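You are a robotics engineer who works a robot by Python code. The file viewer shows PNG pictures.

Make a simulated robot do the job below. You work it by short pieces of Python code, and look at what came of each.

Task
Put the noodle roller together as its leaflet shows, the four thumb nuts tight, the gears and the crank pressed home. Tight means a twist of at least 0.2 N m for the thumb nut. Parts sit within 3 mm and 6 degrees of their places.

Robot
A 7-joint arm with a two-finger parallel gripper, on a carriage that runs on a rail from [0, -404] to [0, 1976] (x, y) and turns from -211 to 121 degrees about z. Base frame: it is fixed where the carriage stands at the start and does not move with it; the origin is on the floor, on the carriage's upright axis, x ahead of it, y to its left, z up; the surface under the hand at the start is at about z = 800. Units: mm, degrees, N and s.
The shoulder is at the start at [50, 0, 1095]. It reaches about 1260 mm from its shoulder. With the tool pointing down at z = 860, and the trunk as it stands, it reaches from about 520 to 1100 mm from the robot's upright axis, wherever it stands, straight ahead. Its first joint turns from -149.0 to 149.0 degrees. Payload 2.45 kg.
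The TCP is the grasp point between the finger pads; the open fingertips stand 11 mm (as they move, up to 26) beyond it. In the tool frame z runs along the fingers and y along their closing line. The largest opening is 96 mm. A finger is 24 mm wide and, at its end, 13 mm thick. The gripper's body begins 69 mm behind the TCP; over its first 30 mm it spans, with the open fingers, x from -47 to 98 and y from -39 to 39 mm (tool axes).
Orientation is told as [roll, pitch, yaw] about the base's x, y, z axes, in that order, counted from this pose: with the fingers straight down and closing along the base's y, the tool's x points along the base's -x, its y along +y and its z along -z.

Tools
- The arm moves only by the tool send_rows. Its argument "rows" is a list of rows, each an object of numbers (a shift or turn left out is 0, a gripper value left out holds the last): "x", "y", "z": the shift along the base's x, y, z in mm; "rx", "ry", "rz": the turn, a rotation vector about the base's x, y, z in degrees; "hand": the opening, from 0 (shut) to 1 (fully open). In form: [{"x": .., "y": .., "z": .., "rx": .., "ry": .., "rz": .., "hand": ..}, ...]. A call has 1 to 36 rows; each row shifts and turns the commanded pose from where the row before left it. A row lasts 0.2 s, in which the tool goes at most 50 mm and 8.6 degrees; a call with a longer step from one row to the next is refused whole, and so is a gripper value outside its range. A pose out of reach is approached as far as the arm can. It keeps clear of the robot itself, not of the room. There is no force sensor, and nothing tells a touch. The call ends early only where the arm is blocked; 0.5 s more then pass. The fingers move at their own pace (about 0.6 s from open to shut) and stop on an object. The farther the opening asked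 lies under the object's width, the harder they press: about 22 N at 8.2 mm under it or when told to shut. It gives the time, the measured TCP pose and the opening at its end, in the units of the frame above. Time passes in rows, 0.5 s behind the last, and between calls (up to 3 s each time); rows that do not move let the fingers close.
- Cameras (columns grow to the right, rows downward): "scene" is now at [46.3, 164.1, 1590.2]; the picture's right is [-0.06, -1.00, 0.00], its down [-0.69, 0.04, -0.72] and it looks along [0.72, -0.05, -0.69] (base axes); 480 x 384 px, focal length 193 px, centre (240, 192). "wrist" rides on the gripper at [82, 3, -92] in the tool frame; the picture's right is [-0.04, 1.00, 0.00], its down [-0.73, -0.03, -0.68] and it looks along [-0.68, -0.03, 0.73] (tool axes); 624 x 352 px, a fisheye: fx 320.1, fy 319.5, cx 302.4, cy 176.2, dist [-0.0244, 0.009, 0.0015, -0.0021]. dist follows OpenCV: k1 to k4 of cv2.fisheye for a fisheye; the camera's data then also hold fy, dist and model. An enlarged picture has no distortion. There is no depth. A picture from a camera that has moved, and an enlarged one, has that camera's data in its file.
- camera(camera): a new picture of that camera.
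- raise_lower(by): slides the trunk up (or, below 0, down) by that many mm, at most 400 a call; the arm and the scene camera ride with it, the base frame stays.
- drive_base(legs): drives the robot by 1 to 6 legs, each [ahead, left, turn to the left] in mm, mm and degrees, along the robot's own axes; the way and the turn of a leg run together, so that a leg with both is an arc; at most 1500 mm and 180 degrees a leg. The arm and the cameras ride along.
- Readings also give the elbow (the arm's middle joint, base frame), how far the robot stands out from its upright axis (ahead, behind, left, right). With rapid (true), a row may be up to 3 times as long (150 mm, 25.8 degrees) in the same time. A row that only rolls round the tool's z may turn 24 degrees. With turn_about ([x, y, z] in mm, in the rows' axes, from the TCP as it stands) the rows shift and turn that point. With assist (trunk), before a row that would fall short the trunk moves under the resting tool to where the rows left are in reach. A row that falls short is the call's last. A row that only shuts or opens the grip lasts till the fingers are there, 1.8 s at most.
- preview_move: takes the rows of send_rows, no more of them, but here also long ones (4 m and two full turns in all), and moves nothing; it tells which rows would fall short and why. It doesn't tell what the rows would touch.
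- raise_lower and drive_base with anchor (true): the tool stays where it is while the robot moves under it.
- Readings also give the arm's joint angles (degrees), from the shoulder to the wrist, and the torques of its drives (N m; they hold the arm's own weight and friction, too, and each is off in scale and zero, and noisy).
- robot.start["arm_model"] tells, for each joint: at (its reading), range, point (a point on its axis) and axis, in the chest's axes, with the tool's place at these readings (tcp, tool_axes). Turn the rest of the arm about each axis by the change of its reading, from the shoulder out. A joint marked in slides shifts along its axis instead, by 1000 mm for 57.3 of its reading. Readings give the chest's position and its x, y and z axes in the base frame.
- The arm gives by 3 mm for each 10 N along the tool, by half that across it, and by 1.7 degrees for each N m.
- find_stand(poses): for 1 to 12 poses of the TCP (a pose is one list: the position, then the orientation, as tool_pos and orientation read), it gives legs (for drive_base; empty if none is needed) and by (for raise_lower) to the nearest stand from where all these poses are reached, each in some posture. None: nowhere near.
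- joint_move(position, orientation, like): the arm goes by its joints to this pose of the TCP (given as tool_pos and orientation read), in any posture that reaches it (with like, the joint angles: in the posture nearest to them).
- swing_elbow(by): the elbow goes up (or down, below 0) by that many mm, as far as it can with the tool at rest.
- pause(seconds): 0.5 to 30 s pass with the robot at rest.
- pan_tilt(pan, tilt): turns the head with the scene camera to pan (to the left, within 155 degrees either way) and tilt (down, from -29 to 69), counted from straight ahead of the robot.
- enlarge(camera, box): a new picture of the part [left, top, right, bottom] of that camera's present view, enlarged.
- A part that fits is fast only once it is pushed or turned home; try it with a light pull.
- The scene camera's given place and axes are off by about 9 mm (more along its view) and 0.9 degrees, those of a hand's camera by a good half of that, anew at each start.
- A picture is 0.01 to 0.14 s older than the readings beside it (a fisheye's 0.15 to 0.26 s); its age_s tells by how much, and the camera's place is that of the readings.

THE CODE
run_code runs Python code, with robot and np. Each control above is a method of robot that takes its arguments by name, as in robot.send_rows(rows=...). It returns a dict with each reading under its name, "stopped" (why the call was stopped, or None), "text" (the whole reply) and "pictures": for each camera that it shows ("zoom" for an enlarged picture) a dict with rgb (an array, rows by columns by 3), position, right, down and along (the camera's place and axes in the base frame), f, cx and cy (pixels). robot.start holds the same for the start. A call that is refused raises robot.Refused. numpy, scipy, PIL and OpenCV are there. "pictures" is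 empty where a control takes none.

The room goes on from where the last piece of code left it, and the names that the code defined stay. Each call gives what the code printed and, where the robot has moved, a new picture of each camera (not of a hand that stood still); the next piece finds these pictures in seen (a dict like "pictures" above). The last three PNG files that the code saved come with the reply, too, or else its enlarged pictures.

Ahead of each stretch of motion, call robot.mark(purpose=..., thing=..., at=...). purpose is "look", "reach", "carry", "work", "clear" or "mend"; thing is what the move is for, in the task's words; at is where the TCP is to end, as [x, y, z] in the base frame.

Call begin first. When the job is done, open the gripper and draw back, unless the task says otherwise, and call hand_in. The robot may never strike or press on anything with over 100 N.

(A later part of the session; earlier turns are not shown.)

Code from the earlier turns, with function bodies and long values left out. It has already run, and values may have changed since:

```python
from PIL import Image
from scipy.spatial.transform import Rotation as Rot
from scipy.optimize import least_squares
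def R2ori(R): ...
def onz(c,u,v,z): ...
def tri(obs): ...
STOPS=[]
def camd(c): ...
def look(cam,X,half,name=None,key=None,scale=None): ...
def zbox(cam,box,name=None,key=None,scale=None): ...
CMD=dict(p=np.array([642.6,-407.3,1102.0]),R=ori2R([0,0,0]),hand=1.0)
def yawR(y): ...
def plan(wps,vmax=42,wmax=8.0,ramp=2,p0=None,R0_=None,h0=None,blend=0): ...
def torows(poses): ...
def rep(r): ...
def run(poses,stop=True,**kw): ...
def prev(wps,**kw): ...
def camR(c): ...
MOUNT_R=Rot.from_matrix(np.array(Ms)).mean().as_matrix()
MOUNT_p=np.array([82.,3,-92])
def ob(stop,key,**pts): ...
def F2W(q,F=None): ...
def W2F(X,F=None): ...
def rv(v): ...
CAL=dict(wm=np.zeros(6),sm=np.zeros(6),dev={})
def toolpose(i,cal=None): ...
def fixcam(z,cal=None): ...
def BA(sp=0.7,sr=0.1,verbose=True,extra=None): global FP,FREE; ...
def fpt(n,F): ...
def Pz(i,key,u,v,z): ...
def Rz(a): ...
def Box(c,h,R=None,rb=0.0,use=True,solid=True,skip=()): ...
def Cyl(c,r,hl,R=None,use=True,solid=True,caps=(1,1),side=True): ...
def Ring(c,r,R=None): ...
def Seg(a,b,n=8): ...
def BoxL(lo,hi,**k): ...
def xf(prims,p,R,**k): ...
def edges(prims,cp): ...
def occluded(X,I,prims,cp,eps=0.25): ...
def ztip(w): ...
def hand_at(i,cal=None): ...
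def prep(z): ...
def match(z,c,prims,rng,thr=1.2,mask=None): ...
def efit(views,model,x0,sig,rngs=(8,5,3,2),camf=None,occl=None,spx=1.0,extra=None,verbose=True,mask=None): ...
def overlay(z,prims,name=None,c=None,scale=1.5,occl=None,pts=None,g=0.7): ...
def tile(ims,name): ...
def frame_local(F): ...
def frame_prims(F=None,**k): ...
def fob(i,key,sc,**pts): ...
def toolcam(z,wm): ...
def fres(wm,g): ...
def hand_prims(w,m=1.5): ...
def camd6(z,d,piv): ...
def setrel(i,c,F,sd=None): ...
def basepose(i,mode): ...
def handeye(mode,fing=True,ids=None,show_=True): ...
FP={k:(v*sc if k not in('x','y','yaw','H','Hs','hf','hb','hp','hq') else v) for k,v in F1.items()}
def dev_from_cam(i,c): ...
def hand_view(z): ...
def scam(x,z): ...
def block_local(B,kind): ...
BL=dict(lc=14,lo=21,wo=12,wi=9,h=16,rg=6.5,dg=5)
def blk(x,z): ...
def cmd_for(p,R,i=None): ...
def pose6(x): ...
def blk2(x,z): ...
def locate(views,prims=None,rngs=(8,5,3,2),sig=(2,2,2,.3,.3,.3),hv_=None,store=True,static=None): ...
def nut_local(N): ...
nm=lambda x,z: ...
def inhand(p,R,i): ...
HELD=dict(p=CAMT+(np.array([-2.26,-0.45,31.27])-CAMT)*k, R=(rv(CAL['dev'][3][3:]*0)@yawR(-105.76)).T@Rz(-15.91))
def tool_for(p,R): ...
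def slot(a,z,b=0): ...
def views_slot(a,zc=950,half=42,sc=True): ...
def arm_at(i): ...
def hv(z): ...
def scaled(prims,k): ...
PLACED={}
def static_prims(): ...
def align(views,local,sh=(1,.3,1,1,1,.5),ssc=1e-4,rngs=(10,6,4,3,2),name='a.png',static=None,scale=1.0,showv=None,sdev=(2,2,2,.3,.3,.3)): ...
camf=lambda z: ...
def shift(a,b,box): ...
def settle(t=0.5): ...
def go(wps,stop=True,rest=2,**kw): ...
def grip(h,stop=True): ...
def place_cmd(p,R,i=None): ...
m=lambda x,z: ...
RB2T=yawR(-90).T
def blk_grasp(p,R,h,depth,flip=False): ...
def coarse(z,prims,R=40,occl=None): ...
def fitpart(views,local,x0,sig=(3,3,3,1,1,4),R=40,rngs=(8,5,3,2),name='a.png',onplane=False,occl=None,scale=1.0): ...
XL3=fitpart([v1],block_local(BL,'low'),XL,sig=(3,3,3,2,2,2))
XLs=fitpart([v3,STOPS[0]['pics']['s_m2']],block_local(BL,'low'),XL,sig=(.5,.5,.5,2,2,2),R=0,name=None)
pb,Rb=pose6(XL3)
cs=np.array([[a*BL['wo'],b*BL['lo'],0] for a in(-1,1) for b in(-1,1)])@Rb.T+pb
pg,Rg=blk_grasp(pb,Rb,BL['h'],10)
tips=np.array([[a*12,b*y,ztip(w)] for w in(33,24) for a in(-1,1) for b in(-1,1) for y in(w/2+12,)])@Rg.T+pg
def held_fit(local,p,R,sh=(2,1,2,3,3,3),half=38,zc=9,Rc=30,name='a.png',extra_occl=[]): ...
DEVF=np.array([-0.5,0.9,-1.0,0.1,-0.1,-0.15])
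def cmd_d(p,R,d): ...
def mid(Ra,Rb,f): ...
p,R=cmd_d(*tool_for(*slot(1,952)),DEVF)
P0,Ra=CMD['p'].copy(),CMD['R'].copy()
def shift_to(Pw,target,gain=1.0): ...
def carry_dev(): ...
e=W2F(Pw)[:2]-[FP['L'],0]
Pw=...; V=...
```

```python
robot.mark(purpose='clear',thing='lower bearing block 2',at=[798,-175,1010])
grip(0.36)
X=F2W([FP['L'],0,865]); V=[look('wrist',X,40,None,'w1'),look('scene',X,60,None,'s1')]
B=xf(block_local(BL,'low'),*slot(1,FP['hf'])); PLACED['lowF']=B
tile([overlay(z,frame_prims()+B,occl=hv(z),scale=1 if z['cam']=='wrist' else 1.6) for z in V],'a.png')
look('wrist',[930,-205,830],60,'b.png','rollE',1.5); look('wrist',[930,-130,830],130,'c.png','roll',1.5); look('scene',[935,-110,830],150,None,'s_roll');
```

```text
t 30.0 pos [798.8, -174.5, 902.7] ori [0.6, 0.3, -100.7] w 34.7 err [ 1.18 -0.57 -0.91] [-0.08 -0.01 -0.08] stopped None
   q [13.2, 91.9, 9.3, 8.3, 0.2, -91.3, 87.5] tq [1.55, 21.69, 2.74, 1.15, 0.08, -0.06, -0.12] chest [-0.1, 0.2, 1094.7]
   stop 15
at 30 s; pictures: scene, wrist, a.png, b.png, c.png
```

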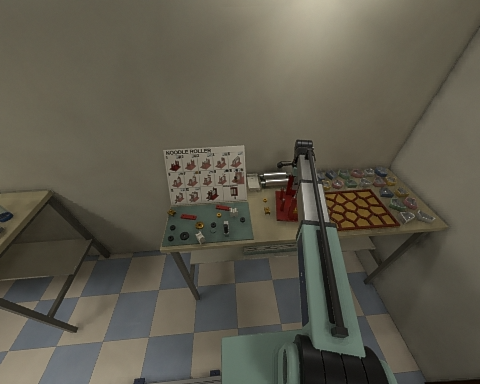

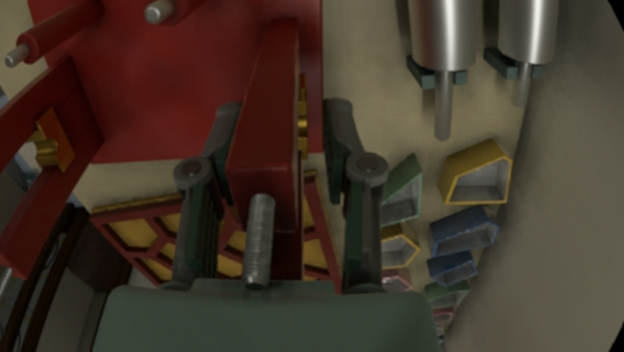

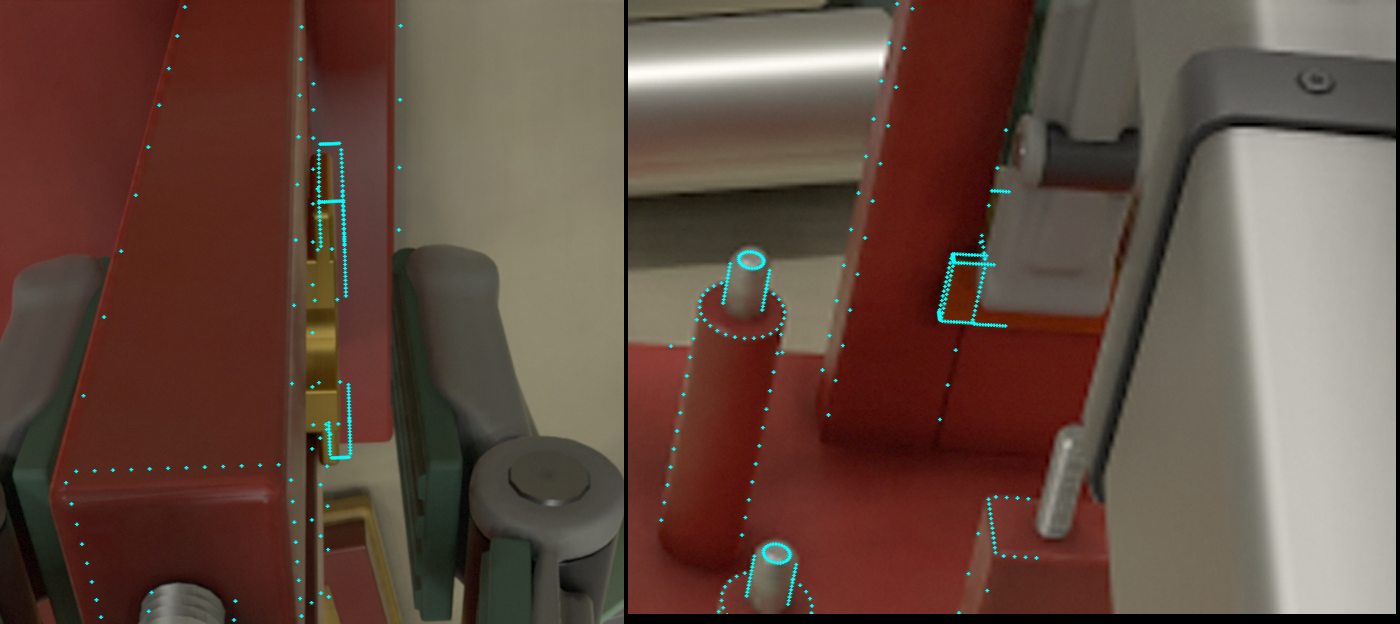

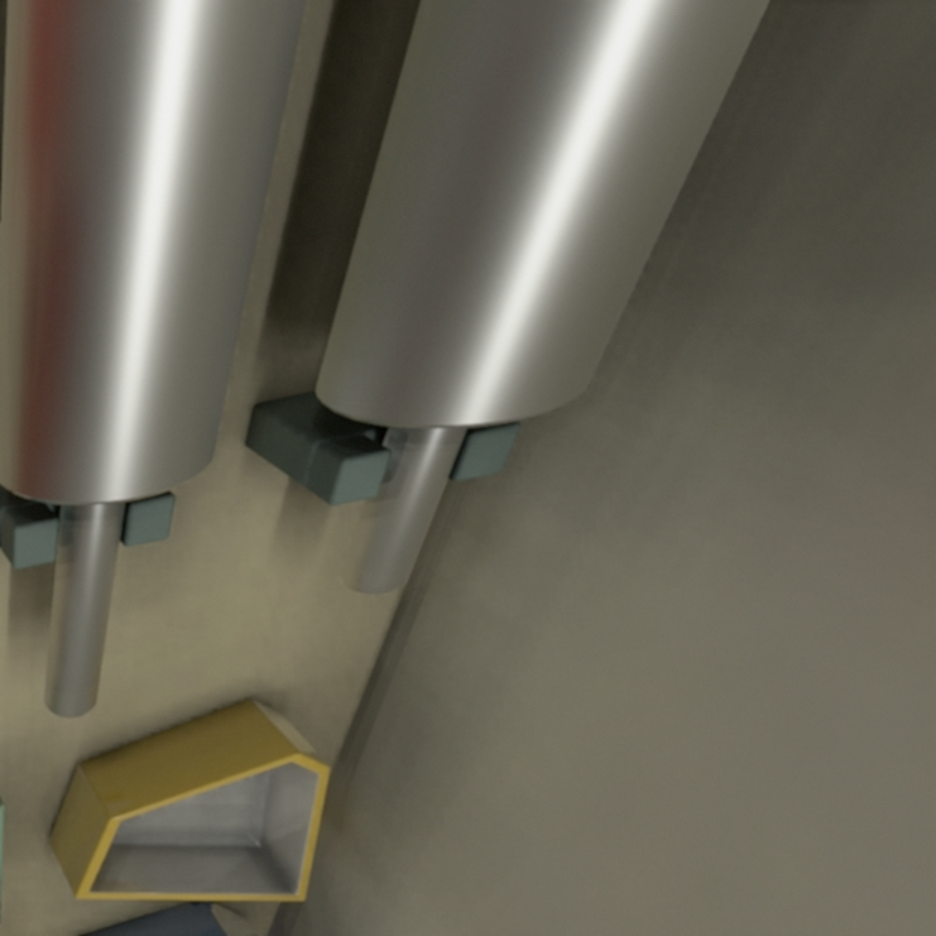

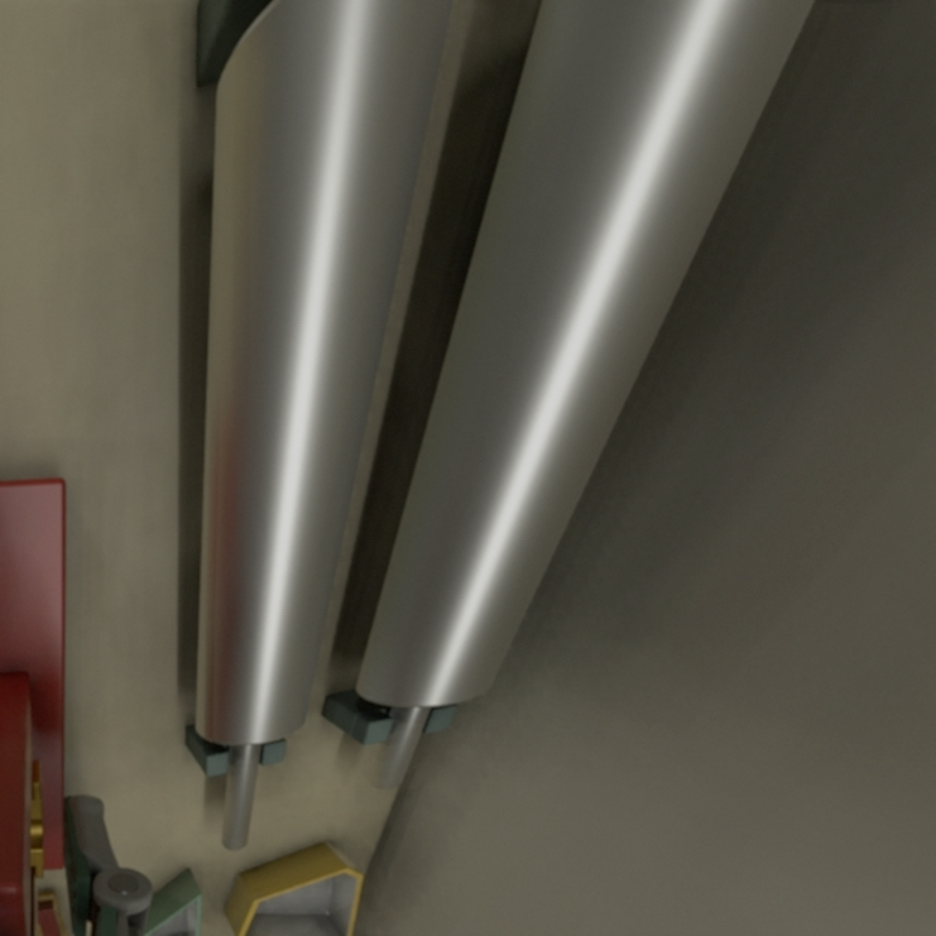

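```python
w2=look('wrist',F2W([-30,20,860]),130,None,'w2')
locate([V[0],w2],prims=static_prims(),rngs=(24,14,8,4,2),hv_=hv)
zs=zbox('scene',[264,168,320,226],None,'s_frame'); z0=STOPS[0]['pics']['s_frame']
print(camd({k:v for k,v in zs.items() if k!='_g'})); print('base corner',shift(z0,zs,(110,120,200,215)),'near',shift(z0,zs,(120,300,220,380)),'bush',shift(z0,zs,(30,180,110,330)))
xb=fitpart([V[0],V[1]],block_local(BL,'low'),np.r_[slot(1,855)[0],0,0,FP['yaw']],R=0,name=None,occl=lambda z:hv(z)+frame_prims(use=False)); print(W2F(xb[:3]))
RY=rv([0,90,0])  # cylinder axis z -> local x
def roller_local(D,long):
    return [Cyl([0,0,0],D['r'],D['hl'],RY,caps=(.6,.6)),Cyl([(D['hl']+D['short'])/2,0,0],D['rs'],(D['short']-D['hl'])/2,RY,caps=(0,.6)),Cyl([-(D['hl']+long)/2,0,0],D['rs'],(long-D['hl'])/2,RY,caps=(.6,0))]
RD=dict(r=22,hl=69,rs=5,short=95)
c1=fixcam(STOPS[0]['pics']['s_roll']); c2=fixcam(STOPS[15]['pics']['rollE']); c3=fixcam(STOPS[3]['pics']['frame'])
print(tri([(c1,868/2,310/2),(c2,71/1.5,700/1.5)]),tri([(c1,270/2,350/2),(c3,1055/2,70/2)]))
print(tri([(c1,775/2,205/2),(c2,372/1.5,578/1.5)]))
```

```text
fit (stop,n,med px) [(15, 258, 0.84), (15, 967, 0.52)]
dev 15 [ 1.37 -0.06 -0.95 -0.29  0.09 -0.19] +- [0.02 0.03 0.05 0.03 0.02 0.02] read [ 1.18 -0.57 -0.91]
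{'position': array([  46.3,  164.1, 1590.2]), 'right': array([-0.06, -1.  ,  0.  ]), 'down': array([-0.69,  0.04, -0.72]), 'along': array([ 0.72, -0.05, -0.69]), 'f': 1275.1, 'cx': -104.3, 'cy': 158.9, 'age_s': 0.105, 'stop': 15, 'cam': 'scene'}
base corner ((0.11435535614354819, -0.05507268339153626), 0.8357734911971622) near ((0.07613267133851309, 0.07946235180098427), 0.908412338256836) bush ((-0.0409683533987959, 0.005958611756469168), 0.9461077367464701)
fit (stop,n,med px) [(15, 206, 0.76), (15, 96, 0.43)]
part [ 796.64 -176.54  854.61   -0.14   -0.78  -10.43] +- [0.04 0.06 0.09 0.27 0.19 0.08]
[ 82.32  -0.04 854.61]
(array([ 897.72, -237.31,  825.01]), [0.8, 0.8]) (array([895.96,  -9.77, 826.83]), [0.55, 0.55])
(array([ 962.86, -219.34,  824.37]), [1.92, 1.92])
at 30 s; pictures: 147_zoom.png, 148_zoom.png
```

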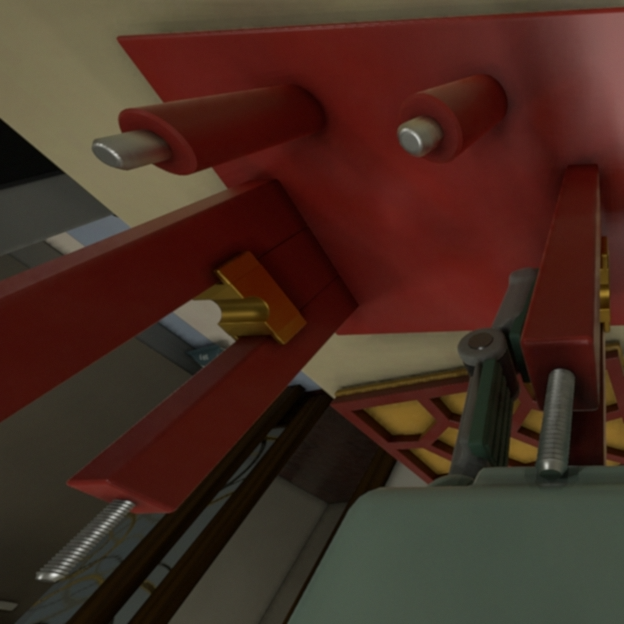

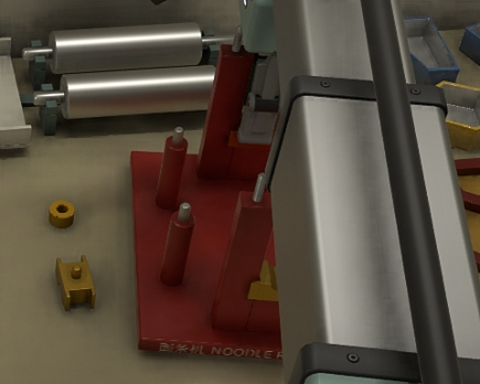

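```python
S0=STOPS[0]['scene']
def fixcam(z,cal=None):
    cal=cal or CAL; c=dict(z)
    if z['cam']=='wrist':
        p,R=toolpose(z['stop'],cal); c['position']=p+R@(MOUNT_p+cal['wm'][:3]); Rc=R@rv(cal['wm'][3:])@MOUNT_R
    else:
        same=np.linalg.norm(z['position']-S0['position'])<2.5 and np.linalg.norm(z['along']-S0['along'])<0.005
        b=S0 if same else z
        c['position']=b['position']+cal['sm'][:3]; Rc=rv(cal['sm'][3:])@camR(b)
    c['right'],c['down'],c['along']=Rc.T; return c
vs=[STOPS[15]['pics']['rollE'],STOPS[15]['pics']['roll'],STOPS[2]['pics']['frame'],STOPS[3]['pics']['frame'],STOPS[1]['pics']['frame'],STOPS[0]['pics']['s_roll']]
def rm(x,z):
    D=dict(r=x[8],hl=x[9],rs=x[10],short=x[11])
    return xf(roller_local(D,x[12]),x[0:3],Rz(x[3]))+xf(roller_local(D,x[13]),x[4:7],Rz(x[7]))
x0=[896.5,-105,826,90.4,961.5,-105,826,90.4,21,69,5,95,133,115]
x,sd=efit(vs,rm,x0,[2,3,2,1,2,3,2,1,1.5,3,.5,3,3,3],rngs=(12,8,5,3,2),occl=lambda z:hv(z)+frame_prims(use=False)); print(x,sd); XR=x
tile([overlay(z,rm(x,z),occl=hv(z)+frame_prims(use=False),scale=.9 if z['cam']=='wrist' else 1.4) for z in (vs[0],vs[2],vs[5])],'a.png')
# wall: foot line in the stop-15 view
for u,v in [(400,600),(330,770),(280,905)]: print(onz(fixcam(vs[0]),u/1.5,v/1.5,794))
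```

```text
fit (stop,n,med px) [(15, 103, 0.37), (15, 141, 0.19), (2, 193, 0.48), (3, 179, 0.38), (1, 114, 0.32), (0, 249, 0.5)]
[ 896.64 -105.79  826.13   89.95  959.99 -105.97  826.16   90.13   20.17   68.44    6.     96.12  130.13  110.39] [0.1  0.15 0.12 0.04 0.18 0.16 0.2  0.06 0.04 0.12 0.04 0.22 0.32 0.27]
[ 994.22 -247.27  794.  ]
[ 993.43 -308.58  794.  ]
[ 994.61 -375.78  794.  ]
at 30 s; pictures: a.png
```

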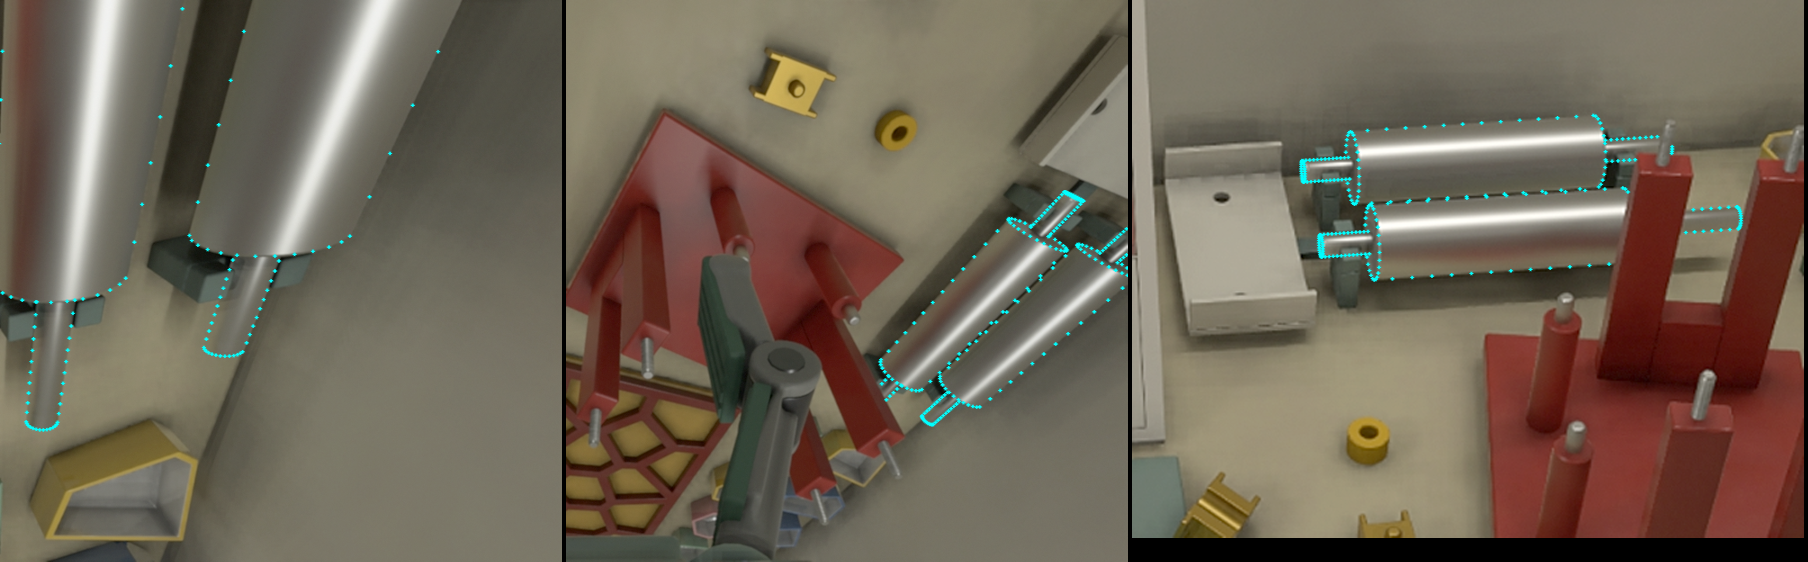

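```python
RD=dict(r=20.1,hl=68.4,rs=6.0,short=96.1); RL1=130.1; RL2=110.4
GR=rv([0,10,0])@yawR(0)       # tool axes in the roller's axes
def roller_grasp(p,R,G=GR,dz=14): Rt=R@G; return np.array(p)-R@[2,0,0]-Rt[:,2]*dz,Rt
pg,Rg=roller_grasp(XR[:3],Rz(90)); print(pg,R2ori(Rg))
robot.mark(purpose='reach',thing='lower roller',at=[float(v) for v in pg])
P0=CMD['p'].copy(); pre=pg-Rg[:,2]*55
W=[(P0+[0,0,104],CMD['R'],None,35),([830,-150,1015],yawR(-40),50/96),([870,-115,985],yawR(30)),(pre+[0,3,25],mid(yawR(30),Rg,.9)),(pre,Rg)]
prev(W); go(W)
i=len(STOPS)-1; CAL['dev'][i]=np.zeros(6)
v1=look('wrist',XR[:3]+[0,25,0],85,None,'r'); v2=look('wrist',F2W([60,20,880]),100,None,'w2'); v3=look('wrist',[975,-20,815],70,None,'wall')
tile([overlay(z,rm(XR,z)+frame_prims(),occl=hv(z),scale=1) for z in (v1,v2,v3)],'a.png')
```

```text
[ 896.64 -105.36  839.92] [ 0. 10. 90.]
29 every row is in reach
t 36.3 pos [899.1, -96.8, 894.4] ori [0.1, 10.1, 89.8] w 50.2 err [ 2.46 -0.99  0.31] [-0.1   0.1  -0.22] stopped None
   q [3.9, 90.9, 11.6, 10.8, -10.1, -90.3, -93.9] tq [1.28, 23.92, 2.1, 0.82, -0.23, 0.14, -0.09] chest [-0.1, 0.2, 1094.7]
   stop 16 cam in tool [ 80.97   5.34 -92.93] [-0.6773, -0.0272, 0.7352]
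at 36 s; pictures: scene, wrist, a.png
```

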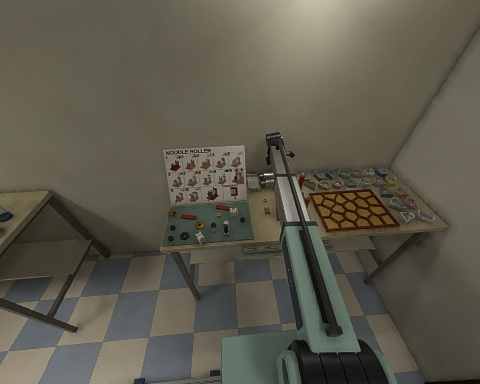

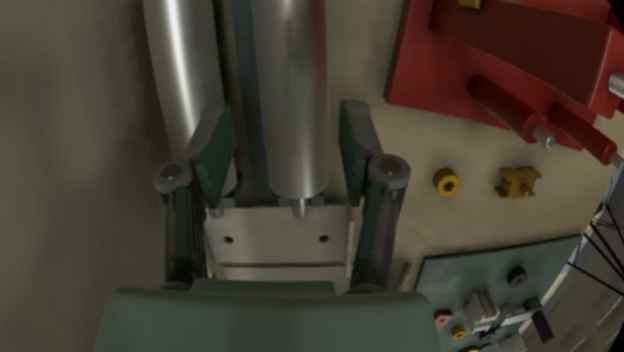

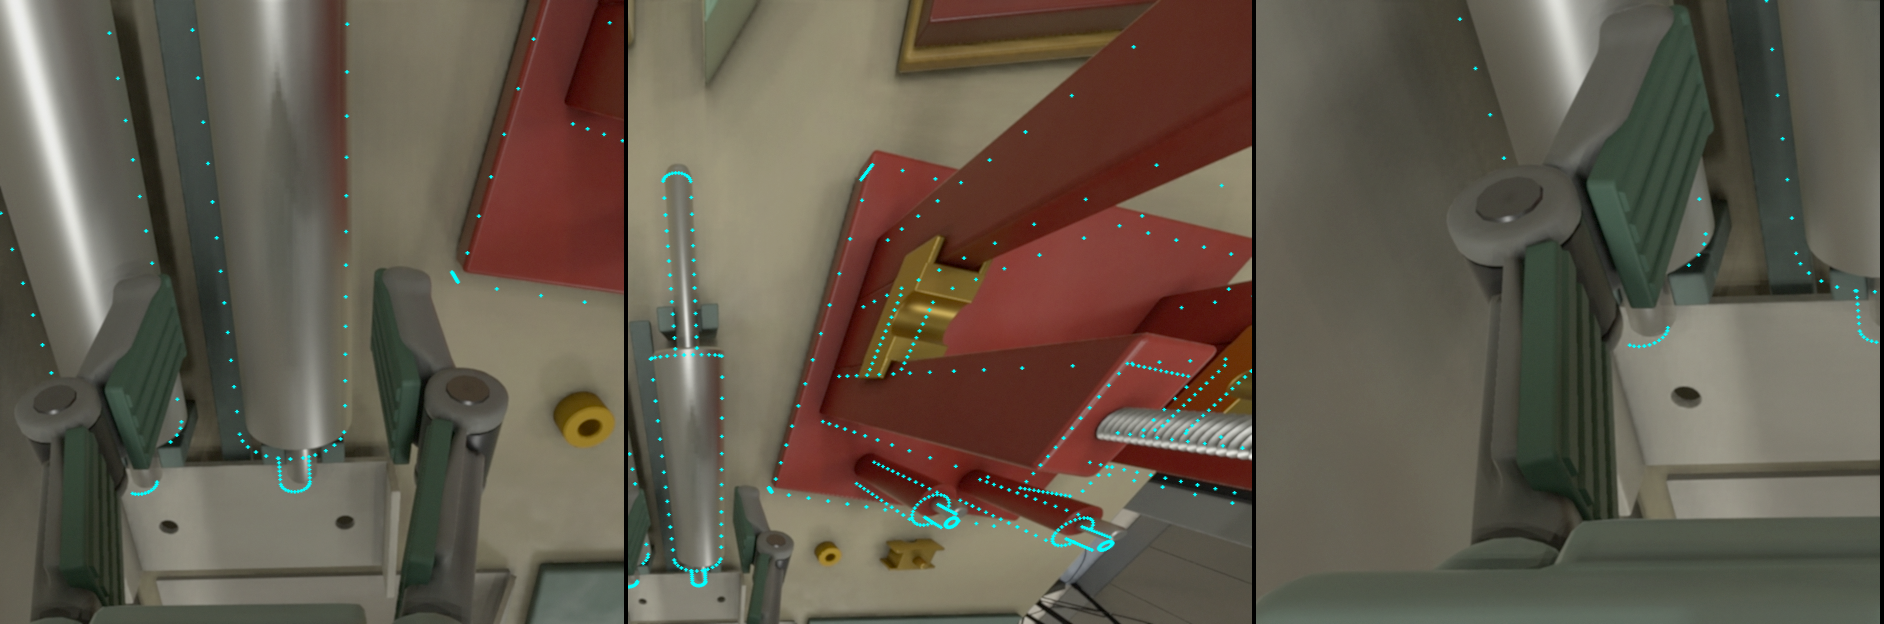

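```python
S=static_prims()+rm(XR,None)
d,px=coarse(v1,S,24); print(d,px); CAL['dev'][16]=np.r_[-d,0,0,0]
locate([v2,v1],prims=S,rngs=(20,14,10,6,4,2),hv_=hv,sig=(4,4,4,.4,.4,.4))
locate([v2,v1],prims=static_prims(),rngs=(4,3,2),hv_=hv)
locate([STOPS[10]['pics']['w2'],STOPS[10]['pics']['blk']],prims=frame_prims()+xf(block_local(BL,'low'),*pose6(XLs)),rngs=(20,14,10,6,4,2),hv_=hv,sig=(4,4,4,.4,.4,.4))
tile([overlay(z,S,occl=hv(z),scale=1) for z in (v1,v2)],'a.png')
CAMW={}
def keepcam(i):
    z=dict(cam='wrist',stop=i); c=fixcam(z); CAMW[i]=(c['position'].copy(),camR(c))
for i in sorted(CAL['dev']):
    if i not in(11,): keepcam(i)
def handeye(mode,ids,fing=True,scale=True):
    piv=np.array([715.7,-161.5,947])
    def res(x,det=False):
        Rf=rv(x[3:6]); sc=1+x[6]; wm=x[7:13]; out=[]
        for i in ids:
            if mode=='avg':
                ps=[basepose(i,m) for m in('cmd','read','cam')]; p=np.mean([q[0] for q in ps],0); R=Rot.from_matrix(np.array([q[1] for q in ps])).mean().as_matrix()
            else: p,R=basepose(i,mode)
            pc,Rc=CAMW[i]; cw=piv+x[:3]+Rf@(pc-piv)*sc; Rt=Rf@Rc@(rv(wm[3:])@MOUNT_R).T; pt=cw-Rt@(MOUNT_p+wm[:3])
            out.append(np.r_[pt-p,np.degrees(Rot.from_matrix(Rt@R.T).as_rotvec())])
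        if det: return np.array(out)
        o=[(np.array(out)/[.6,.6,.6,.1,.1,.1]).ravel(),x[3:5]/0.2,wm[:3]/6,wm[3:]/0.6,[x[6]/(0.01 if scale else 1e-5)]]
        if fing: o.append((wm-[1.44,8.3,-7.3,.28,-.67,-.24])/[1.5,.4,1,.12,.6,.12])
        return np.concatenate(o)
    sol=least_squares(res,np.zeros(13)); sd=np.sqrt(np.diag(np.linalg.inv(sol.jac.T@sol.jac)))
    print(mode,fing,'cost',round(sol.cost,1),'world',sol.x[:6],'scale',round(sol.x[6],4),round(sd[6],4),'wm',sol.x[7:],sd[7:]); return sol.x,res(sol.x,True)
ids=[0,6,7,8,10,12,13,15,16]
for m_ in('cmd','cam','avg'):
    for f in(False,True): x,r_=handeye(m_,ids,f)
print(r_)
```

```text
[-1.11 -1.17 -0.8 ] (6, -8)
fit (stop,n,med px) [(16, 775, 0.49), (16, 108, 0.41)]
dev 16 [ 2.46  2.61  1.43  0.23  0.29 -0.76] +- [0.05 0.07 0.07 0.04 0.02 0.03] read [ 2.46 -0.99  0.31]
fit (stop,n,med px) [(16, 657, 0.4), (16, 25, 0.51)]
dev 16 [ 2.29  3.06  0.69 -0.02  0.35 -0.72] +- [0.07 0.07 0.12 0.03 0.03 0.03] read [ 2.46 -0.99  0.31]
fit (stop,n,med px) [(10, 230, 0.35), (10, 394, 0.64)]
dev 10 [ 2.85  0.3  -1.01  0.58 -0.05 -0.24] +- [0.06 0.1  0.09 0.08 0.06 0.03] read [ 0.81 -0.17  0.21]
cmd False cost 51.0 world [-0.5  -1.65  2.84 -0.08 -0.1   0.44] scale -0.0037 0.0015 wm [ 1.11  6.97 -8.93  0.09 -0.2  -0.46] [0.3  0.32 1.76 0.04 0.04 0.09]
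cmd True cost 56.8 world [-0.31 -1.54  1.79 -0.08 -0.07  0.33] scale -0.0039 0.0014 wm [ 1.14  7.52 -7.82  0.12 -0.2  -0.33] [0.3  0.24 0.86 0.04 0.04 0.07]
cam False cost 34.3 world [-0.61 -1.32  4.19 -0.09 -0.07  0.16] scale -0.0021 0.0015 wm [  1.46   7.17 -10.46   0.19  -0.16  -0.23] [0.3  0.33 1.76 0.04 0.04 0.09]
cam True cost 39.2 world [-0.45 -1.27  2.04 -0.09 -0.05  0.11] scale -0.002 0.0014 wm [ 1.43  7.52 -8.28  0.21 -0.16 -0.18] [0.3  0.24 0.86 0.04 0.04 0.07]
avg False cost 34.4 world [-0.24 -1.5   3.57 -0.1  -0.08  0.25] scale -0.0033 0.0015 wm [ 1.27  7.37 -9.64  0.15 -0.2  -0.31] [0.3  0.33 1.76 0.04 0.04 0.09]
avg True cost 37.7 world [-0.12 -1.44  1.96 -0.1  -0.06  0.19] scale -0.0033 0.0014 wm [ 1.27  7.7  -8.    0.17 -0.2  -0.25] [0.3  0.24 0.86 0.04 0.04 0.07]
[[-0.57 -0.3  -0.48 -0.07  0.07  0.07]
 [-0.82  0.12 -0.83  0.11 -0.11  0.1 ]
 [-0.22  0.18 -0.75  0.08 -0.03  0.05]
 [ 0.3  -0.04 -0.59 -0.03 -0.05  0.03]
 [ 0.45 -0.86 -0.24  0.23 -0.02  0.1 ]
 [-0.1   0.09  0.39 -0.    0.18 -0.02]
 [-0.38 -0.34  0.5  -0.05  0.14  0.  ]
 [ 1.08  0.59  0.57 -0.29  0.1   0.07]
 [ 0.27  0.55  1.44 -0.03  0.14 -0.35]]
at 36 s; pictures: a.png
```

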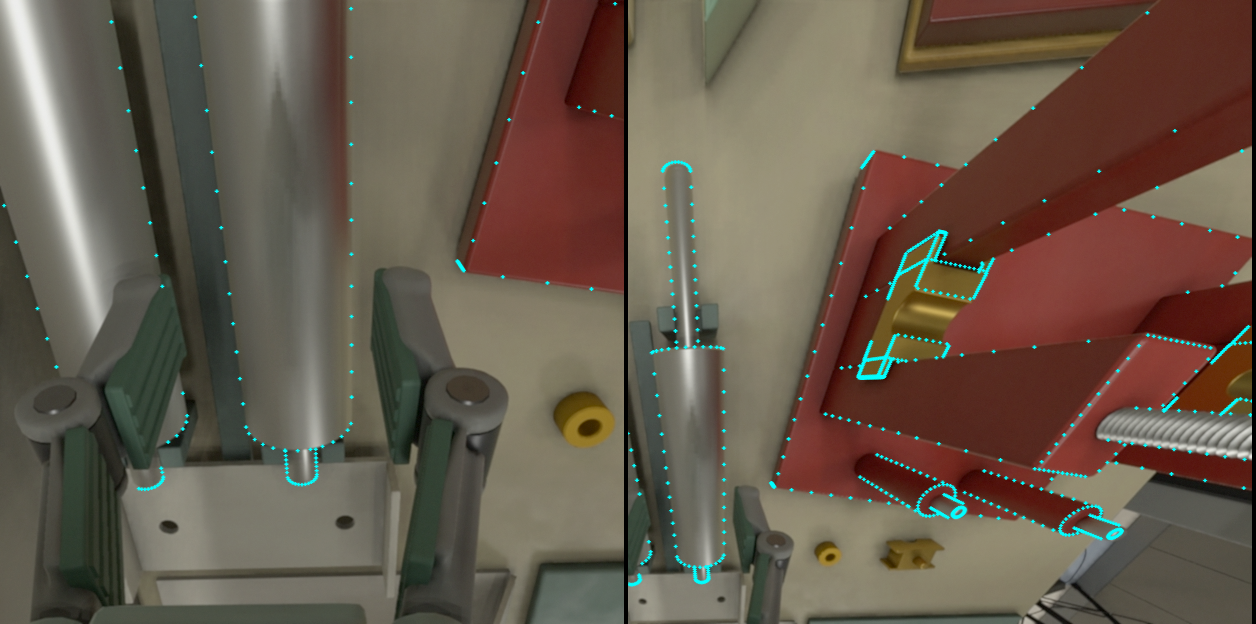

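```python
WM=np.array([1.25,7.75,-7.8,0.18,-0.2,-0.25]); CAL['wm']=WM.copy(); CAMT=MOUNT_p+WM[:3]
for i,(pc,Rc) in CAMW.items(): dev_from_cam(i,dict(position=pc,right=Rc[:,0],down=Rc[:,1],along=Rc[:,2]))
WT=np.array([-0.2,-1.45,1.8]); WW=np.array([-0.09,-0.06,0.22]); PIV=np.array([715.7,-161.5,947])
def dev0(p): return np.r_[-(WT+np.cross(np.radians(WW),np.array(p)-PIV)),-WW]
def cmd0(p,R): return cmd_d(p,R,dev0(p))
for i in ids: print(i,CAL['dev'][i]-dev0(STOPS[i]['cmd']))
xr=fitpart([v1,v2],roller_local(RD,RL1),np.r_[XR[:3],0,0,90],sig=(2,2,1,.01,.3,.5),R=0,name=None,occl=lambda z:hv(z)+frame_prims(use=False))
pg,Rg=roller_grasp(xr[:3],Rz(xr[5])); p,R=cmd_for(pg,Rg); print(p,R2ori(R))
go([(p-R[:,2]*30,R,None,20),(p,R,None,18)],stop=False)
grip(0.28); CAL['dev'][17]=CAL['dev'][16].copy()
pt,Rt=toolpose(17); HELD['p'],HELD['R']=Rt.T@(xr[:3]-pt),Rt.T@Rz(xr[5]); print(HELD['p'])
v1=look('wrist',xr[:3]+[0,25,0],70,None,'r'); overlay(v1,xf(roller_local(RD,RL1),*pose6(xr)),'a.png',occl=hv(v1),scale=1);
```

```text
0 [-1.42 -0.79  0.56 -0.04  0.05  0.11]
6 [-0.36  1.19 -0.3   0.08 -0.25  0.12]
7 [-0.79  0.49 -0.07  0.06 -0.06  0.06]
8 [ 0.19  0.69 -0.15 -0.02 -0.03  0.  ]
10 [ 0.71  0.18  0.02  0.43 -0.08  0.02]
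12 [-0.15 -0.38  0.91 -0.09  0.17 -0.03]
13 [-0.05 -0.33  0.74 -0.09  0.1  -0.01]
15 [ 1.85  0.4   0.17 -0.37  0.1   0.06]
16 [ 1.61  0.37  2.11 -0.11  0.22 -0.46]
fit (stop,n,med px) [(16, 60, 0.3), (16, 109, 0.33)]
part [ 896.39 -105.58  825.48    0.     -0.     89.89] +- [0.06 0.13 0.21 0.01 0.3  0.05]
[ 894.38 -106.36  839.04] [-0.28  9.98 90.52]
t 37.9 pos [896.3, -106.7, 839.9] ori [-0.3, 10.2, 90.3] w 50.2 err [ 1.92 -0.34  0.86] [-0.22 -0.02 -0.21] stopped None
   q [4.6, 87.2, 11.5, 10.7, -10.1, -86.0, -94.4] tq [1.43, 23.9, -0.26, -1.05, -0.19, 0.24, -0.12] chest [-0.1, 0.2, 1094.7]
t 38.6 pos [896.5, -106.8, 839.8] ori [-0.4, 10.2, 90.3] w 39.3 err [ 2.12 -0.44  0.76] [-0.22 -0.12 -0.2 ] stopped None
   q [4.6, 87.2, 11.5, 10.7, -10.1, -86.0, -94.4] tq [0.53, 24.46, -0.3, -0.3, -0.16, -0.12, -0.28] chest [-0.1, 0.2, 1094.7]
   stop 17
[-1.97  0.   13.65]
at 39 s; pictures: scene, wrist, a.png
```

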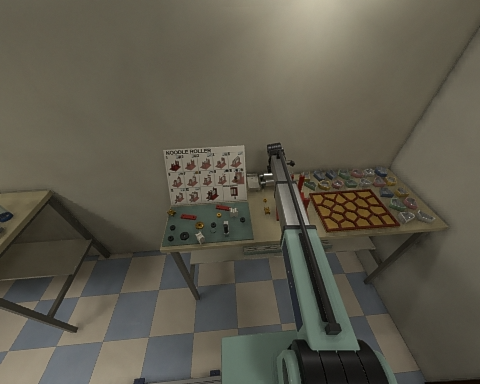

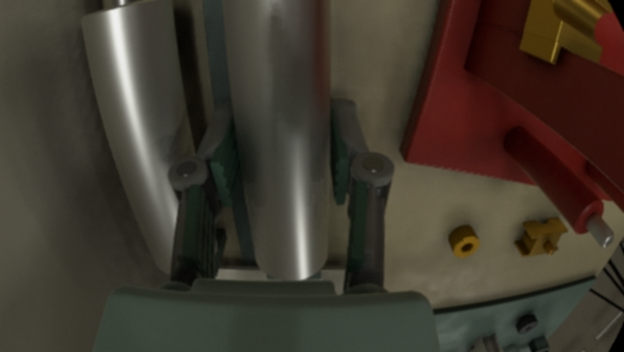

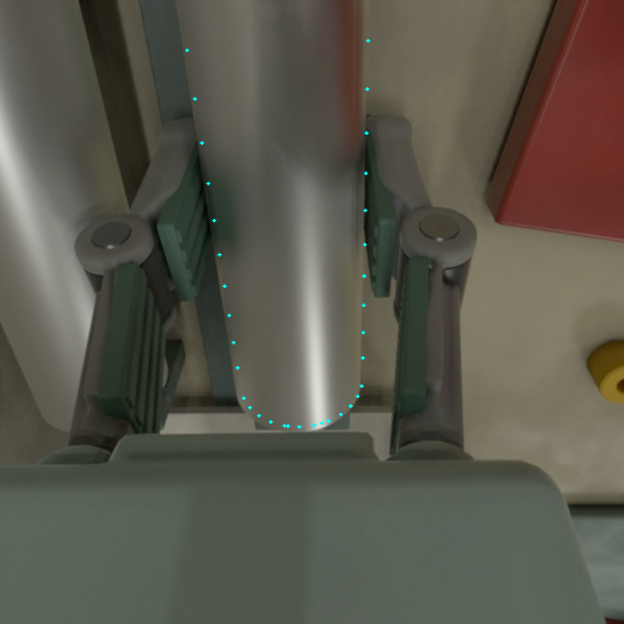

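```python
def rollpose(z,a=0): return F2W([a,0,z]),Rz(FP['yaw'])
p,R=cmd0(*tool_for(*rollpose(985))); print(p,R2ori(R))
robot.mark(purpose='carry',thing='lower roller',at=[float(v) for v in p-[0,0,113]])
P0,Ra=CMD['p'].copy(),CMD['R'].copy()
W=[(P0+[0,0,25],Ra,None,15),(P0+[0,0,130],Ra),([870,-115,1025],mid(Ra,R,0.15)),(p+[25,5,28],mid(Ra,R,0.9)),(p+[0,0,18],R),(p,R,None,16)]
prev(W); go(W)
i=len(STOPS)-1; CAL['dev'][i]=dev0(p)
def views_roll(z):
    return [look('wrist',F2W([45,0,z-25]),75,None,'w1'),look('wrist',F2W([-30,0,z-60]),110,None,'w2'),look('scene',F2W([0,0,z-40]),140,None,'s1')]
V=views_roll(985)
Pw,Rw,k=align(V,roller_local(RD,RL1),sh=(1.5,.3,1.5,.3,2,.5),rngs=(16,10,6,3,2))
```

```text
[ 715.87 -162.95 1000.59] [ -0.08   9.92 -10.29]
20 every row is in reach
t 43.1 pos [718.1, -162.9, 1001.5] ori [-0.2, 9.8, -10.2] w 38.6 err [2.23 0.05 0.91] [-0.14 -0.1   0.11] stopped None
   q [13.5, 99.4, 8.2, 7.5, -0.8, -109.2, -3.6] tq [1.58, 23.46, 9.18, 6.9, 0.15, -0.4, 0.04] chest [0.3, 0.1, 1094.7]
   stop 18 cam in tool [ 82.11   2.97 -91.67] [-0.6774, -0.0271, 0.735]
fit (stop,n,med px) [(18, 224, 0.28), (18, 649, 0.32), (18, 790, 0.35)]
dev [ 1.85  1.48 -0.23 -0.15  0.11  0.02] [0.05 0.05 0.07 0.03 0.04 0.02] 
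held d [ 1.26 -0.44 -2.37 -0.02 -0.55  0.31] [0.13 0.05 0.27 0.3  0.37 0.09] scale 1.0 0.0001 scn [-0.01 -0.01  0.02]
in hand [-0.71 -0.44 11.28] | in frame [  0.72  -0.09 989.13] rot [-0.28 -0.55 -0.07]
at 43 s; pictures: scene, wrist
```

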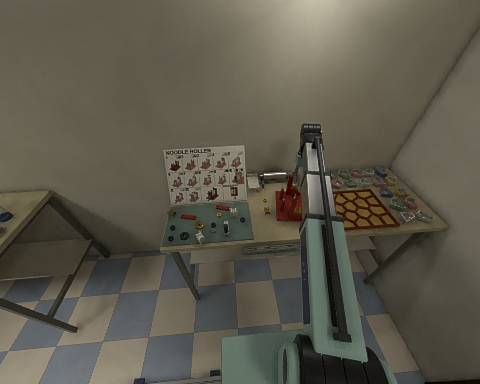

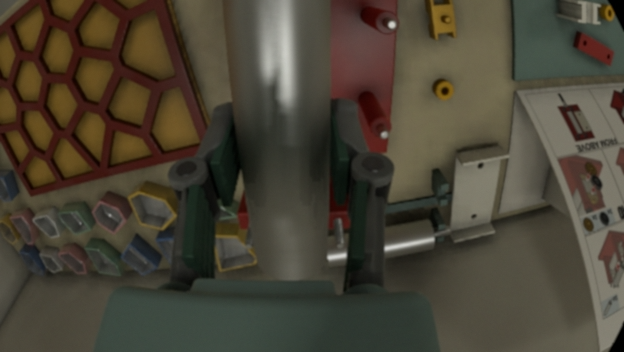

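```python
def tile(ims,name):
    h=max(i.shape[0] for i in ims); im=Image.fromarray(np.hstack([np.pad(i,((0,h-i.shape[0]),(0,4),(0,0))) for i in ims]))
    if im.width>1900: im=im.resize((1900,int(im.height*1900/im.width)),Image.LANCZOS)
    im.save(name)
im=Image.open('a.png'); print(im.size); tile([np.array(im)],'b.png')
look('wrist',[960,-20,815],100,None,'tray'); look('wrist',[740,-15,810],70,None,'parts');
```

```text
(2028, 624)
at 43 s; pictures: b.png
```

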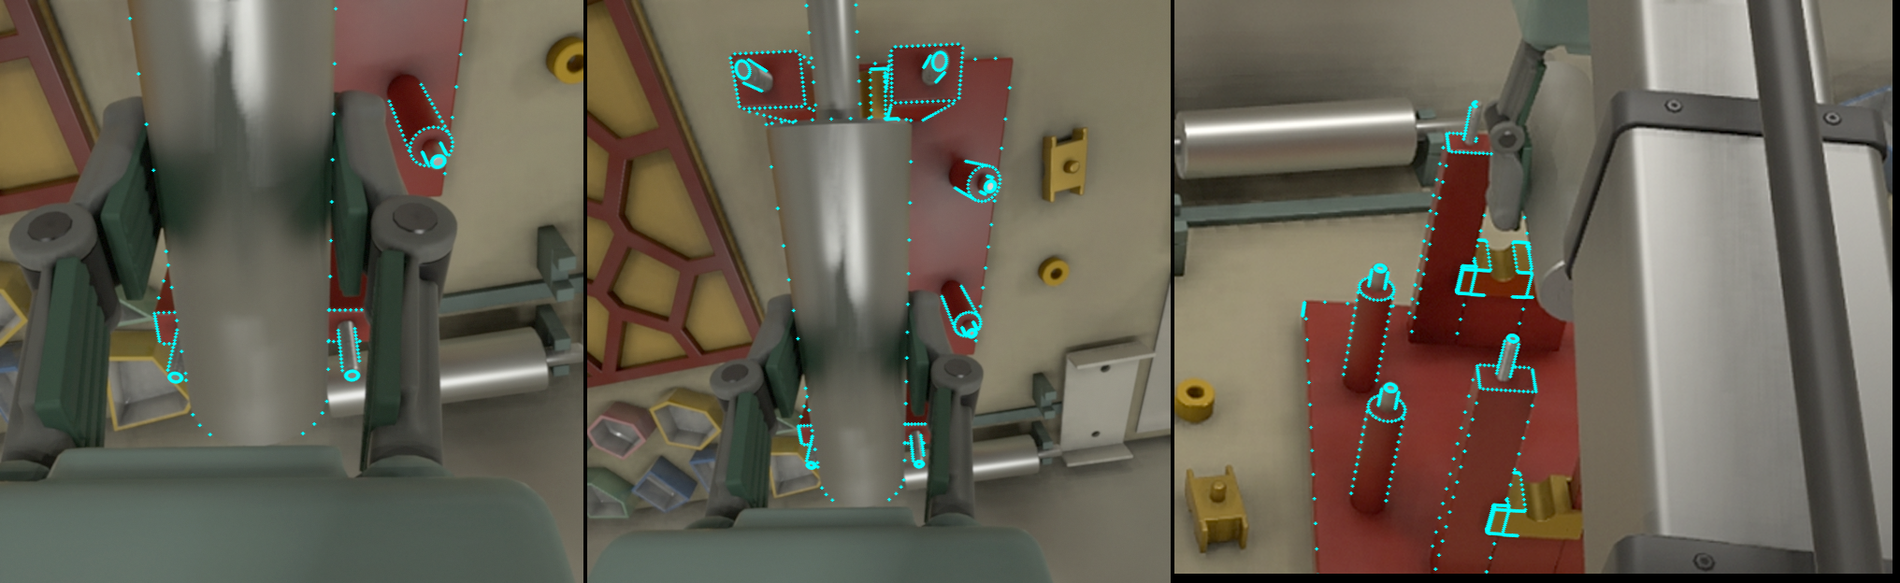

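```python
go([(shift_to(Pw,rollpose(975)[0]),CMD['R'],None,12),(shift_to(Pw,rollpose(897)[0]),CMD['R'],None,25)]); carry_dev()
V=[look('wrist',F2W([50,0,890]),60,None,'w1'),look('wrist',F2W([-25,0,880]),75,None,'w2'),look('scene',F2W([0,0,900]),120,None,'s1')]
Pw,Rw,k=align(V,roller_local(RD,RL1),sh=(1,.3,1,.3,1,.5),rngs=(10,6,3,2))
```

```text
t 45.1 pos [717.2, -163.1, 911.2] ori [-0.2, 9.8, -10.1] w 38.6 err [ 2.02 -0.37  2.75] [-0.14 -0.1   0.21] stopped None
   q [13.4, 92.3, 7.9, 7.2, -0.8, -102.0, -3.4] tq [1.55, 24.01, 4.03, 2.32, 0.19, -0.37, -0.24] chest [0.3, 0.1, 1094.7]
   stop 19 cam in tool [ 82.36   4.74 -90.82] [-0.6784, -0.0282, 0.7342]
fit (stop,n,med px) [(19, 113, 0.52), (19, 462, 0.7), (19, 414, 0.47)]
dev [ 1.7   2.54  0.33 -0.12  0.34  0.15] [0.05 0.05 0.1  0.06 0.06 0.02] 
held d [-0.87 -0.05 -0.35 -0.   -0.05  0.04] [0.11 0.06 0.26 0.3  0.3  0.08] scale 1.0 0.0001 scn [ 0.01 -0.02 -0.02]
in hand [-1.58 -0.49 10.93] | in frame [  0.53   0.96 897.75] rot [-0.29 -0.37  0.03]
at 45 s; pictures: scene, wrist, a.png
```

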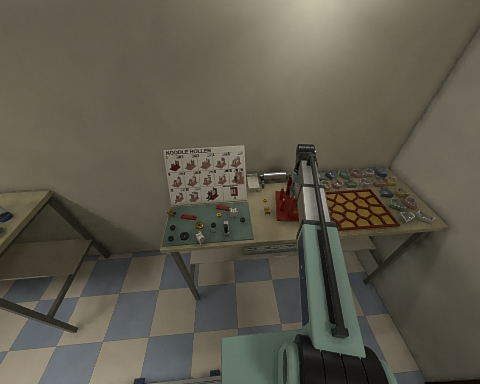

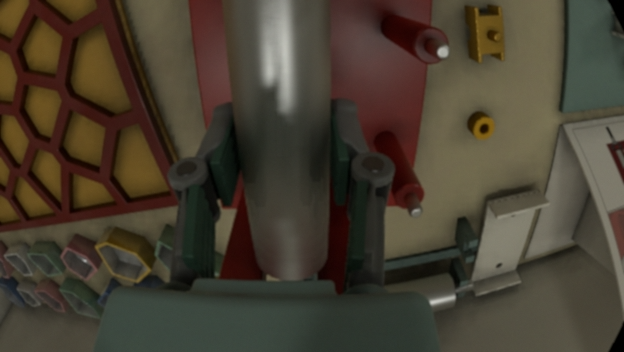

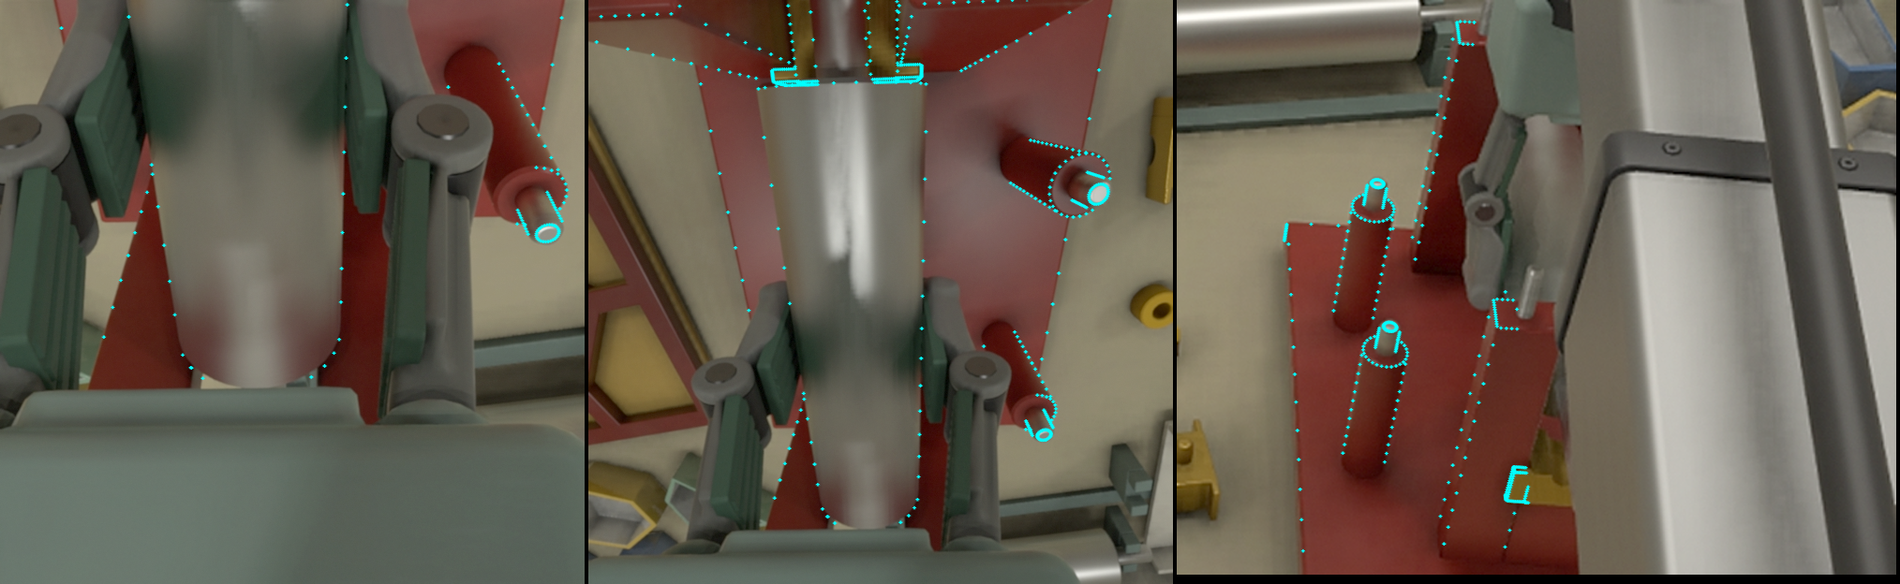

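```python
t=F2W([0.2,0.1,0])[:2]
go([(shift_to(Pw,np.r_[t,894]),CMD['R'],None,3),(shift_to(Pw,np.r_[t,880]),CMD['R'],None,7),(shift_to(Pw,np.r_[t,871.3]),CMD['R'],None,4)]); carry_dev()
V=[look('wrist',F2W([50,0,875]),60,None,'w1'),look('wrist',F2W([-25,0,865]),75,None,'w2'),look('scene',F2W([0,0,890]),120,None,'s1')]
Pw,Rw,k=align(V,roller_local(RD,RL1),sh=(1,.3,1,.3,1,.5),rngs=(10,6,3,2))
```

```text
t 47.2 pos [717.5, -163.2, 885.7] ori [-0.2, 10.1, -10.1] w 38.6 err [2.81 0.31 3.7 ] [-0.09  0.19  0.21] stopped None
   q [13.5, 90.3, 7.9, 7.2, -0.8, -100.3, -3.5] tq [1.82, 20.25, 2.92, 0.97, 0.06, -0.05, -0.14] chest [-0.2, 0.2, 1094.8]
   stop 20 cam in tool [ 82.88   4.06 -91.9 ] [-0.6812, -0.0278, 0.7316]
fit (stop,n,med px) [(20, 154, 0.81), (20, 505, 0.44), (20, 367, 0.53)]
dev [ 1.78  2.32  0.86 -0.06  0.24  0.06] [0.03 0.03 0.08 0.05 0.05 0.02] 
held d [-0.07 -0.03  0.08  0.   -0.06 -0.05] [0.12 0.06 0.29 0.3  0.37 0.09] scale 1.0 0.0001 scn [ 0.02 -0.02 -0.04]
in hand [-1.66 -0.52 11.  ] | in frame [  0.39  -0.12 871.75] rot [-0.21 -0.51 -0.02]
at 47 s; pictures: scene, wrist, a.png
```

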